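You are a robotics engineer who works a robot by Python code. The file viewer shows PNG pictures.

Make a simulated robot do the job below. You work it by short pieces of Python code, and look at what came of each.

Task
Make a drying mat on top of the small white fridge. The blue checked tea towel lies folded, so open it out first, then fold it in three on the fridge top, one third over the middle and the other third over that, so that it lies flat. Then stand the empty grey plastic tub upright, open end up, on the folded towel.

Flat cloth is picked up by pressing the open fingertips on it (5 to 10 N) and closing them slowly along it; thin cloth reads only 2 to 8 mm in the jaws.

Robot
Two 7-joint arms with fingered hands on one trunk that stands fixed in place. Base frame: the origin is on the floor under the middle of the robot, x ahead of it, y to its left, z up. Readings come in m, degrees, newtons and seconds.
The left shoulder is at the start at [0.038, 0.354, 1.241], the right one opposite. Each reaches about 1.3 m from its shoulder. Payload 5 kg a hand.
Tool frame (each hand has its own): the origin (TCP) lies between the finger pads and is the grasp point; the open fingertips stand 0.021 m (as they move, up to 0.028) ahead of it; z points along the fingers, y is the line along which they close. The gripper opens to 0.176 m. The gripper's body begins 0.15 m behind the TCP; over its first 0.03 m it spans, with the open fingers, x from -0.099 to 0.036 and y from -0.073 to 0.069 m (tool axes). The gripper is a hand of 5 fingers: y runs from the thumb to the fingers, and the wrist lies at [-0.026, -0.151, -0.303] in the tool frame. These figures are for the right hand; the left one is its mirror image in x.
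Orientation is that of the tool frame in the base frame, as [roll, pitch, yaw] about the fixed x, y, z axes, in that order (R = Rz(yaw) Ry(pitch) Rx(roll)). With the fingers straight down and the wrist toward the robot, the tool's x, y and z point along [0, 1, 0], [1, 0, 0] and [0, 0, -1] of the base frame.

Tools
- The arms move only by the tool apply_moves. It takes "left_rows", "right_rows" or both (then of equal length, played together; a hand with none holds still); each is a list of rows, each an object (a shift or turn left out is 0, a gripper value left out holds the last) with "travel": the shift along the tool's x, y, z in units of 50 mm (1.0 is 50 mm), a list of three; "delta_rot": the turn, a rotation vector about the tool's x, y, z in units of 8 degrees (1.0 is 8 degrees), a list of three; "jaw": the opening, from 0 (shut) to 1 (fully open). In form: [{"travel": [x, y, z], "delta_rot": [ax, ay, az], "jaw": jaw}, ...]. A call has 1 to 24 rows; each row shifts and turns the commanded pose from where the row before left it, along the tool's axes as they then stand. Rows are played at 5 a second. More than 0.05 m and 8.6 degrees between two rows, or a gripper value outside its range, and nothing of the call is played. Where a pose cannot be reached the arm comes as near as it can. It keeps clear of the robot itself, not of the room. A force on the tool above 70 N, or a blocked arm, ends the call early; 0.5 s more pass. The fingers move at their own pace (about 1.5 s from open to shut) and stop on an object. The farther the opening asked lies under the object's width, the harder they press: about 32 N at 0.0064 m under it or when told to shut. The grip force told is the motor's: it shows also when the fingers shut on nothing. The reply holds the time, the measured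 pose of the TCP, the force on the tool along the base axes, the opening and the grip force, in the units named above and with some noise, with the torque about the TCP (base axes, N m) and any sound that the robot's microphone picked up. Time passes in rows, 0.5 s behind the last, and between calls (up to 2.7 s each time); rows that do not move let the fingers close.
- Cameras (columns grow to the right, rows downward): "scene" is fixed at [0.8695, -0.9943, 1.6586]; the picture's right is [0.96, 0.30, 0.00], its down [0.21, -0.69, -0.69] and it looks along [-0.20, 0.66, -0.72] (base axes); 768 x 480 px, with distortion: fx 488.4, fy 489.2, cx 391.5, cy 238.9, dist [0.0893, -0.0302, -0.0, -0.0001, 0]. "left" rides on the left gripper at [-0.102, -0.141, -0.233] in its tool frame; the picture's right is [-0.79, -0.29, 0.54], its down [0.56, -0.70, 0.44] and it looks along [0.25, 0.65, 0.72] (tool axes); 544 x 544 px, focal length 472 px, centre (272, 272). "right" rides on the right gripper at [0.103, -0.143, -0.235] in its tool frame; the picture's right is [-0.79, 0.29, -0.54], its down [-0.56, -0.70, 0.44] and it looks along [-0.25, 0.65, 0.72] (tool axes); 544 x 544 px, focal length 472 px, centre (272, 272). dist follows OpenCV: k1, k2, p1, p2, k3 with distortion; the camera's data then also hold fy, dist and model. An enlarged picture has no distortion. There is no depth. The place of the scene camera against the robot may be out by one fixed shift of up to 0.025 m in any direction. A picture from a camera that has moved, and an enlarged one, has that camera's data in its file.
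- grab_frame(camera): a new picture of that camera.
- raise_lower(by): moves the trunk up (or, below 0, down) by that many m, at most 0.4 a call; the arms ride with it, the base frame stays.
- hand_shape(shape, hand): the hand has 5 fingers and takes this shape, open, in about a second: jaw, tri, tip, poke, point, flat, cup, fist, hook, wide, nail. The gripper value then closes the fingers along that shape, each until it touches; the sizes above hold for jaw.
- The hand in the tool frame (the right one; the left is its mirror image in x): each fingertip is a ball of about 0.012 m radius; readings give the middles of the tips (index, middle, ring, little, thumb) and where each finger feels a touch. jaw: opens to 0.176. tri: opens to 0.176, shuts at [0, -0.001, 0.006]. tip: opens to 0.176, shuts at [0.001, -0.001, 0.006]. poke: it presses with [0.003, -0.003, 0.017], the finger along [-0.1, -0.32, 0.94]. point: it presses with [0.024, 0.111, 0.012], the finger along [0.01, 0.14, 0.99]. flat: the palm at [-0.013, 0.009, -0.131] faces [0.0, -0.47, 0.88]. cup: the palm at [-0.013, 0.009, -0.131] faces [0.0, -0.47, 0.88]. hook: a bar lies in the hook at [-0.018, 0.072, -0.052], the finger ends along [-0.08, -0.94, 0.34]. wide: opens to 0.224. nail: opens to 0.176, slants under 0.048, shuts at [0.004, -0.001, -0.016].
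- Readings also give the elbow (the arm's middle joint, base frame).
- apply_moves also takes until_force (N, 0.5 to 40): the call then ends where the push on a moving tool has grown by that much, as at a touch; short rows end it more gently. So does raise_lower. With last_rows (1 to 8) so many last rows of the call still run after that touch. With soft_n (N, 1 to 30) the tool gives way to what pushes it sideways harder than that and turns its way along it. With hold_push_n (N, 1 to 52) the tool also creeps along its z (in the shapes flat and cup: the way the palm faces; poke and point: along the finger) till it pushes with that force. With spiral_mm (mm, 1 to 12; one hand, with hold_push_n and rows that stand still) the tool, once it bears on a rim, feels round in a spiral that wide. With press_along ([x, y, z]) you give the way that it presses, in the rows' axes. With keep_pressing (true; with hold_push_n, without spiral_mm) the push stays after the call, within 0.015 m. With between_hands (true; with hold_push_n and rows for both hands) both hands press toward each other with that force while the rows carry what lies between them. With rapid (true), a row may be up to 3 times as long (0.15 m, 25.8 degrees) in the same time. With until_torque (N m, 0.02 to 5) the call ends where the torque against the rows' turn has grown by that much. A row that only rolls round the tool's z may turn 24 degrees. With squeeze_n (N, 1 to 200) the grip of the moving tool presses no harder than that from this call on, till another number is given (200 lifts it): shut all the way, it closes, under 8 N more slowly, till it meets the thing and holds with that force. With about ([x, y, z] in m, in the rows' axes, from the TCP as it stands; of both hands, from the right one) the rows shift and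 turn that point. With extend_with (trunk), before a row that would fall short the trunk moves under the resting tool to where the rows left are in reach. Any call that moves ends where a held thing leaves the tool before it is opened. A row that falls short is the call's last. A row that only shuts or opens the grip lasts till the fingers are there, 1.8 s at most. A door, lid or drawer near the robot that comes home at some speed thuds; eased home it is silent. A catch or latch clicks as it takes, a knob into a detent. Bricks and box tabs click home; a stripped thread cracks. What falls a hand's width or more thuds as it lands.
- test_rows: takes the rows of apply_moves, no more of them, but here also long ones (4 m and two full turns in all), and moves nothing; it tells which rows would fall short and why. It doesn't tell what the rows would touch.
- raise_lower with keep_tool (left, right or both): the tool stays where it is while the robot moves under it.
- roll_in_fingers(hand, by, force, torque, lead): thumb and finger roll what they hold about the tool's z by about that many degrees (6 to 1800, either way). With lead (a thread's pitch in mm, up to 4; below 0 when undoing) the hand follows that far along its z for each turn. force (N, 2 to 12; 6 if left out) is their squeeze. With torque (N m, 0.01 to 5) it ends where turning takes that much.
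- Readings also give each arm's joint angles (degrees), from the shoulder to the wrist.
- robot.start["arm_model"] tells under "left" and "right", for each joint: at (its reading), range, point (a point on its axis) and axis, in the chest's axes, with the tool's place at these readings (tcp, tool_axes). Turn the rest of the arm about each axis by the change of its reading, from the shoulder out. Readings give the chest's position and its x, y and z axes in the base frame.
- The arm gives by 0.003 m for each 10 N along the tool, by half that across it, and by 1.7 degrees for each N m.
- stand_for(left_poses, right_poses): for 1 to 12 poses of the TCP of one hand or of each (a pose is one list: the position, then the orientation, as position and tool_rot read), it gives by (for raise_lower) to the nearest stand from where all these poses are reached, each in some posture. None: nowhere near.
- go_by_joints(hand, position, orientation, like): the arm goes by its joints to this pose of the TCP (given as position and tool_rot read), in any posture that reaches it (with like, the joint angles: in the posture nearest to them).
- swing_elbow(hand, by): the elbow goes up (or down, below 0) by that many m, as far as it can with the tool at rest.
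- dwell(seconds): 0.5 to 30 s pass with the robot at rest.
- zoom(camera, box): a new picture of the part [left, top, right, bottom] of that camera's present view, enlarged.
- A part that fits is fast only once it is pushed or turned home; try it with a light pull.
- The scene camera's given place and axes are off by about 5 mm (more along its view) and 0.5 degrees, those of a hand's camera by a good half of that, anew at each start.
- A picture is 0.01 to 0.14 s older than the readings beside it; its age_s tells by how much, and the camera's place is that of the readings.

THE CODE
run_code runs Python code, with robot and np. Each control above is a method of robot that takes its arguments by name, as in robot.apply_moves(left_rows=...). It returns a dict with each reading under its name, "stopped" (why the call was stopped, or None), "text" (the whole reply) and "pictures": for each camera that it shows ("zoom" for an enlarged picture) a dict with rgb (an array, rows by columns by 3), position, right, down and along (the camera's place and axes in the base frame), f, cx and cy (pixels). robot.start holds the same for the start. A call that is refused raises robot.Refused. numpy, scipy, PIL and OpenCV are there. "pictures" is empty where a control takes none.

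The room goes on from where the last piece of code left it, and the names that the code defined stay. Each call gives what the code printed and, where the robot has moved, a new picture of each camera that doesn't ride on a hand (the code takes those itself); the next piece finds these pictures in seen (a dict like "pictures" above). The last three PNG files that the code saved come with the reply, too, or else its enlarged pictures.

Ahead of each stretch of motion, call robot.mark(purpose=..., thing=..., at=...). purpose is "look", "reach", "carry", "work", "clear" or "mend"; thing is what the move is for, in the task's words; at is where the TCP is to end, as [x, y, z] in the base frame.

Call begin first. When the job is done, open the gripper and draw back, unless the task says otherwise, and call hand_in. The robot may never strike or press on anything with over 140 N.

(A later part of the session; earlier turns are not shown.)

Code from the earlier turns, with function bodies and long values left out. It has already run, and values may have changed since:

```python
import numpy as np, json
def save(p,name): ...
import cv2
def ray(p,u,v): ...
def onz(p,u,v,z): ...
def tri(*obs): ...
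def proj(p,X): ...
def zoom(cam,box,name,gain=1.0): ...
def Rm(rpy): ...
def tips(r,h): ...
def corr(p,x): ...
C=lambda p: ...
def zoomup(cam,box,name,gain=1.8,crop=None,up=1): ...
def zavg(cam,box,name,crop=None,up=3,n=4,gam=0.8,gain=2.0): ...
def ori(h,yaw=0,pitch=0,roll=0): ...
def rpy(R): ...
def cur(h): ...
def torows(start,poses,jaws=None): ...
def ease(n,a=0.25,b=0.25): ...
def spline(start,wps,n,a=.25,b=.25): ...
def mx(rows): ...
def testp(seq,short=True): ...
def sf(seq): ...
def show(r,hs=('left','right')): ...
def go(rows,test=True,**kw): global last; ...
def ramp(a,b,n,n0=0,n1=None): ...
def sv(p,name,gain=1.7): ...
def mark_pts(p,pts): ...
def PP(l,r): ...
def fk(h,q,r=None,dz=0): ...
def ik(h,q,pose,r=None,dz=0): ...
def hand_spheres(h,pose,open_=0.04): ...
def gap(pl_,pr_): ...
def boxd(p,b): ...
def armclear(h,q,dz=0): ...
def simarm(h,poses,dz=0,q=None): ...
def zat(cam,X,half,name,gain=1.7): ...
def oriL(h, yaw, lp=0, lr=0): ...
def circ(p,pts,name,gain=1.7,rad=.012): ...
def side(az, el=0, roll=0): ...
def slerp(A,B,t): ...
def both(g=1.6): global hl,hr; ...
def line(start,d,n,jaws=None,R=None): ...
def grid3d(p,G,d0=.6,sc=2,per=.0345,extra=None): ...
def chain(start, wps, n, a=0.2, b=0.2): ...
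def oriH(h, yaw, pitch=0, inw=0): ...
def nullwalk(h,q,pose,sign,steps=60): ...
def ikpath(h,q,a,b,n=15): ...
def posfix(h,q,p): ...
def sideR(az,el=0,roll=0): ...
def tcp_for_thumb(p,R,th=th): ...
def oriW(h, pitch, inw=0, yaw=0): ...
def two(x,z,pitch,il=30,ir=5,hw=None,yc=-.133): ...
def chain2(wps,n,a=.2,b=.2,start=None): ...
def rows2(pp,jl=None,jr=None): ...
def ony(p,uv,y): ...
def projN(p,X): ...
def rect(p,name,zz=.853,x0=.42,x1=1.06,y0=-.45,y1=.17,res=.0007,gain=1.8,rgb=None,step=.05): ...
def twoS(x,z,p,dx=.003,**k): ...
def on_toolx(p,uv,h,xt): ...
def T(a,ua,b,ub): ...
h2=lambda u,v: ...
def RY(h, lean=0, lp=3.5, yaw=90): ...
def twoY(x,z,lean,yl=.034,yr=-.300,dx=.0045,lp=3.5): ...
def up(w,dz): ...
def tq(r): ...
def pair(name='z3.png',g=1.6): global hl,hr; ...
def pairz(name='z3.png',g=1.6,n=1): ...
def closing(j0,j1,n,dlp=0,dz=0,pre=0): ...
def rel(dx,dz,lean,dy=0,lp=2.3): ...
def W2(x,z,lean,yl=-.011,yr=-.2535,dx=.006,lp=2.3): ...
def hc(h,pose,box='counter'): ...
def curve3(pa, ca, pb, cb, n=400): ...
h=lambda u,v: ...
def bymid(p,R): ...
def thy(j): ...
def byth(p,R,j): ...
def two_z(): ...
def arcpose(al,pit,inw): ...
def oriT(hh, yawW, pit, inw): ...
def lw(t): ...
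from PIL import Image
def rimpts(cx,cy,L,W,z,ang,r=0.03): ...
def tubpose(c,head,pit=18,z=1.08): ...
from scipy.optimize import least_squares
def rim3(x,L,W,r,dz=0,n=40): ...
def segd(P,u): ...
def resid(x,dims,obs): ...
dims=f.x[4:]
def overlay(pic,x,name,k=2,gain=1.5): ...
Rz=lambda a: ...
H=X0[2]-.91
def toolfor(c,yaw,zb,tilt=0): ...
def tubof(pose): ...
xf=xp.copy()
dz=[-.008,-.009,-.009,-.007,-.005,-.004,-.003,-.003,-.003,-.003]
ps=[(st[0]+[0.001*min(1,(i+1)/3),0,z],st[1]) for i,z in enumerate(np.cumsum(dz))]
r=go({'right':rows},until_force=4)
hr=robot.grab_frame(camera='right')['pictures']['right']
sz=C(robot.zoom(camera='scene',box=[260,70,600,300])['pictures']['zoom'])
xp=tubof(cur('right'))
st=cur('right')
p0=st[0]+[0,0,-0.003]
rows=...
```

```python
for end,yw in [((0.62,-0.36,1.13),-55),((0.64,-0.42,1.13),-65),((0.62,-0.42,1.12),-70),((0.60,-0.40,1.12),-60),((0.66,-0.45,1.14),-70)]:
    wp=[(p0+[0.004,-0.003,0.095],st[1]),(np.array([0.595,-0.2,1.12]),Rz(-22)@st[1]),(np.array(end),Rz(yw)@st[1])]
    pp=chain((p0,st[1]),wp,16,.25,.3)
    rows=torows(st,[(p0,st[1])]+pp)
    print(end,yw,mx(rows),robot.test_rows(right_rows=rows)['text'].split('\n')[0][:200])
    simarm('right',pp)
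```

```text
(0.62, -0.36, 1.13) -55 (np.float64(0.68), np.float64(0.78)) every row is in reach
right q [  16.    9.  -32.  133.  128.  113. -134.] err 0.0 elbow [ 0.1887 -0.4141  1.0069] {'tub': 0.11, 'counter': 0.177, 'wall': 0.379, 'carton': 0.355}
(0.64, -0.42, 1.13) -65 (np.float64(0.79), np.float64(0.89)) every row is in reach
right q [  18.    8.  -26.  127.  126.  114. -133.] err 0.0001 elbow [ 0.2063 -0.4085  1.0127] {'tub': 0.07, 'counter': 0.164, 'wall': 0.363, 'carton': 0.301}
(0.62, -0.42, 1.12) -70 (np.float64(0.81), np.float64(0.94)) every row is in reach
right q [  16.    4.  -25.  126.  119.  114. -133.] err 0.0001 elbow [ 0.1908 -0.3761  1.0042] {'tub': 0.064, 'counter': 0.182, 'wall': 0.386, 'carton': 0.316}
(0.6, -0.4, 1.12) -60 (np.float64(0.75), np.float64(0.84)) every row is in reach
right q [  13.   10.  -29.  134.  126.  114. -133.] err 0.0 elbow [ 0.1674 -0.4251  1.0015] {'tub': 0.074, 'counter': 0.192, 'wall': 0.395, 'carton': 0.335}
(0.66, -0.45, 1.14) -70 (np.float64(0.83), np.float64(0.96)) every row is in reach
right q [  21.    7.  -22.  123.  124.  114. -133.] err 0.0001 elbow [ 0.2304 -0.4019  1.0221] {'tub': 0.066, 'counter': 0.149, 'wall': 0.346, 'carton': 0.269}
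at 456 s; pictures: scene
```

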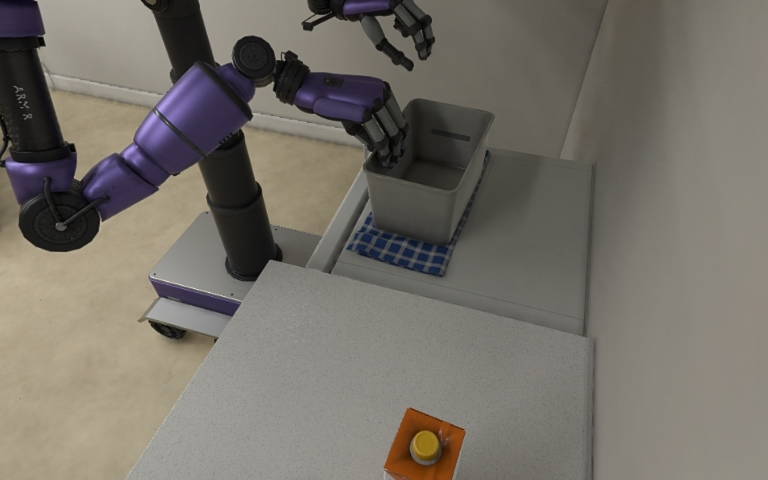

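```python
st=cur('right')
robot.mark(purpose='clear',thing='grey plastic tub',at=[0.578,-0.112,1.22])
pp=[(st[0]+[0,0,-0.002],st[1]),(p0,st[1]),(p0,st[1]),(p0,st[1])]+chain((p0,st[1]),[(p0+[0.002,0,0.10],st[1])],7,.35,.2)
jw=[0.0,0.1,0.25,0.4]+ramp(0.4,0.8,7)
rows=torows(st,pp,jw);print(mx(rows))
r=go({'right':rows})
show(r,('right',));print(r.get('right_touch'))
if r['stopped'] is None and abs(np.array(r['right_contact_force'])).max()<2.0:
    last=robot.raise_lower(by=0.15)
    show(last)
hr=robot.grab_frame(camera='right')['pictures']['right']
hl=robot.grab_frame(camera='left')['pictures']['left']
sz=C(zavg('scene',[300,85,560,295],'s.png',up=2,n=3,gain=1.6,gam=1.0))
Image.fromarray(np.clip(np.hstack([hl['rgb'],hr['rgb']]).astype(float)*1.5,0,255).astype(np.uint8)).resize((1632,816),Image.BICUBIC).save('r.png')
```

```text
(np.float64(0.39), np.float64(0.0))
t 460.5 stopped None
right [0.5786, -0.112, 1.0678] [153.3, -0.3, 97.4] F [0.6, 0.5, -0.2] w 0.1413 gf 0.0 elb [0.1078, -0.505, 1.0062]
None
t 462.9 stopped None
left [0.5217, 0.2999, 1.1406] [135.2, 2.7, 81.2] F [0.7, 0.6, 0.1] w 0.0362 gf 0.0 elb [-0.0364, 0.7699, 1.3508]
right [0.5781, -0.112, 1.2154] [153.3, -0.1, 97.6] F [-0.2, -0.4, -0.9] w 0.1415 gf 0.1 elb [0.1939, -0.5722, 1.2106]
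at 463 s; pictures: scene, s.png, r.png
```

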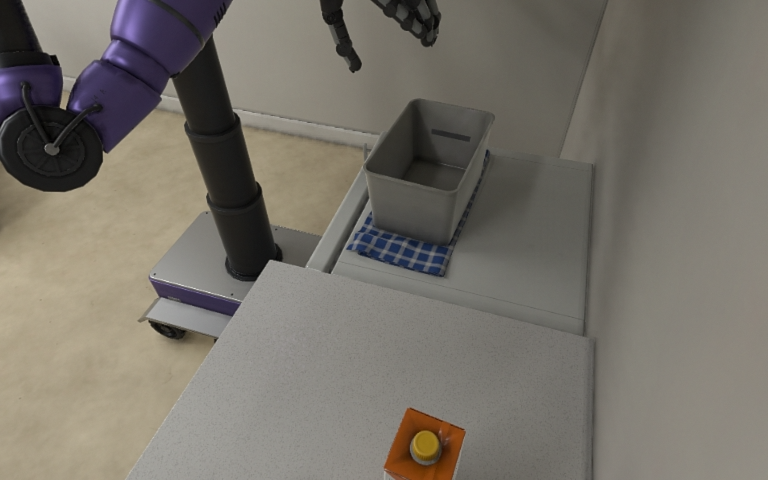

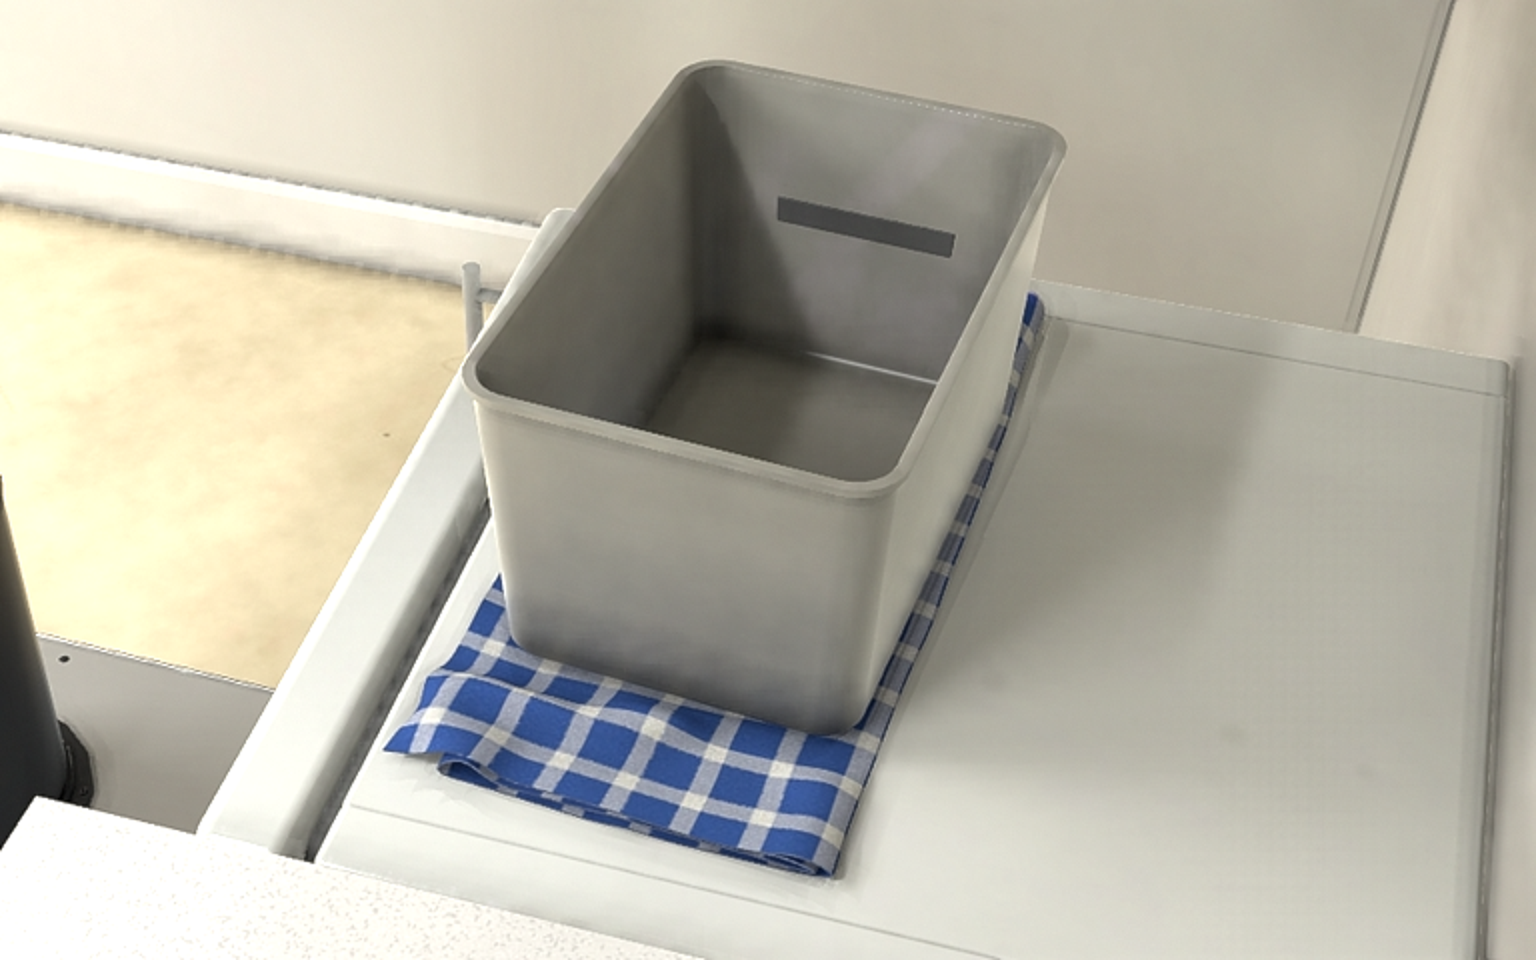

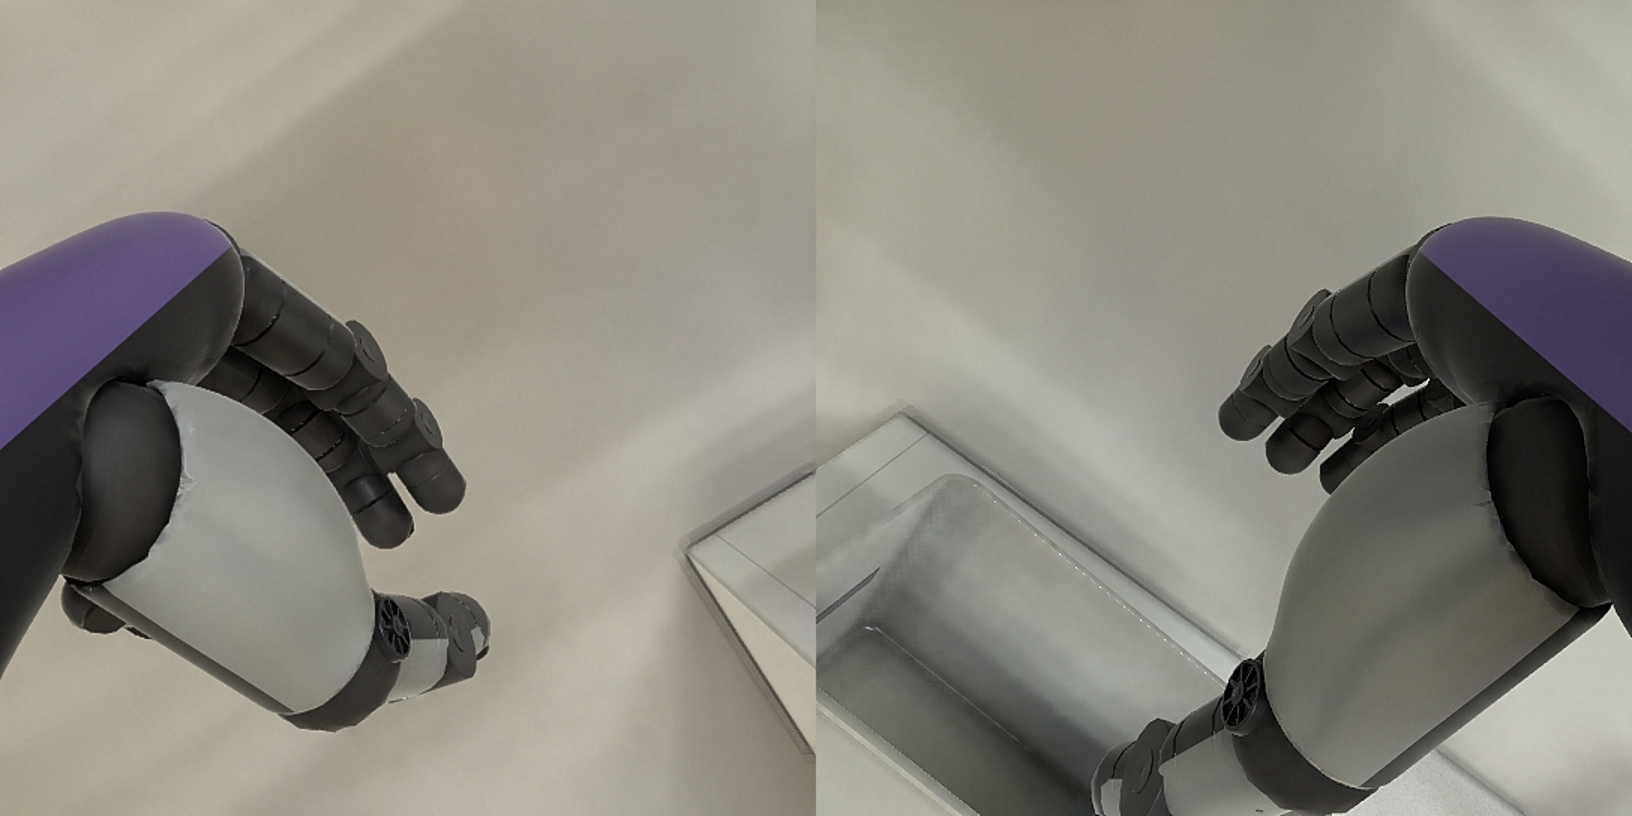

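```python
obs3=[(sz,[(690,80),(600,198),(485,352),(476,375),(495,393),(600,420),(750,456),(860,481),(892,470),(960,337),(1050,165),(1052,140),(1030,128),(880,99),(730,68)],2)]
f=least_squares(lambda y:resid(y,dims,obs3),xp,x_scale=[.01,.01,.01,1,1,1]);print(np.round(f.x,4),np.round(f.fun,1))
a=robot.zoom(camera='scene',box=[300,85,560,295])['pictures']['zoom']['rgb'].astype(float)
last=robot.dwell(seconds=3)
b=robot.zoom(camera='scene',box=[300,85,560,295])['pictures']['zoom']['rgb'].astype(float)
d=cv2.GaussianBlur(np.abs(a/a.mean()-b/b.mean()).mean(2),(0,0),2)*a.mean();print('max change',d.max())
s0=robot.start['pictures']['scene']['rgb'];s1=robot.grab_frame(camera='scene')['pictures']['scene']['rgb']
Image.fromarray(np.clip(np.vstack([s0,s1]).astype(float)*1.4,0,255).astype(np.uint8)).resize((1152,1440),Image.BICUBIC).save('cmp.png')
print([l for l in last['text'].split('\n') if 'stops' in l or 'sound' in l])
```

```text
[ 0.6738 -0.1217  1.0265 -0.5752  0.5854 84.4452] [0.3 0.1 0.1 0.2 0.  0.1 0.7 0.2 0.6 0.8 0.1 0.2 0.  0.5 0.5]
max change 3.2044819637951742
['stops so far: 1, the hardest at 119 N']
at 466 s; pictures: scene, cmp.png
```

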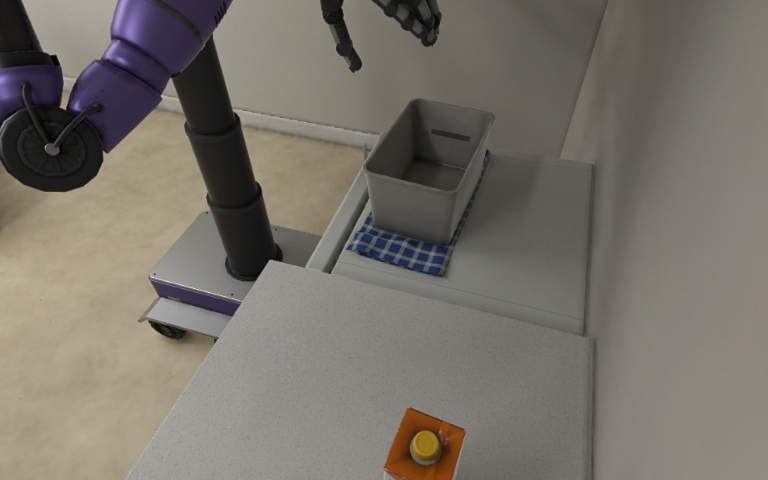

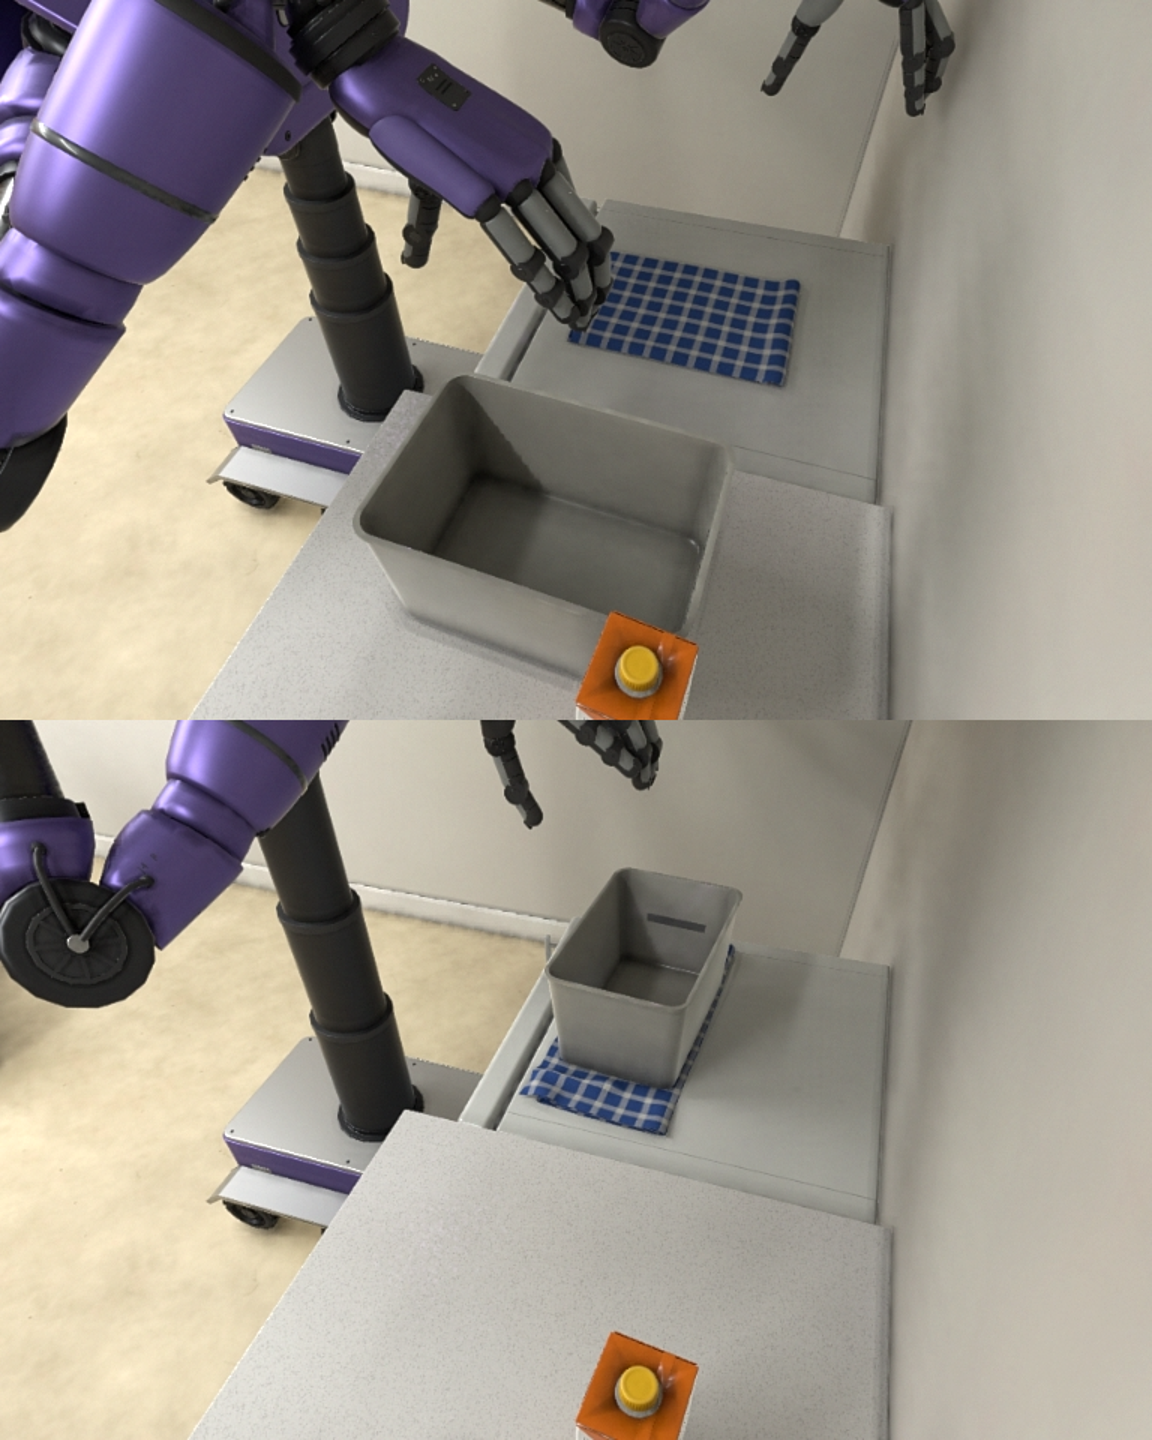

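Request:
hand_in()

```text
Handed in.
```

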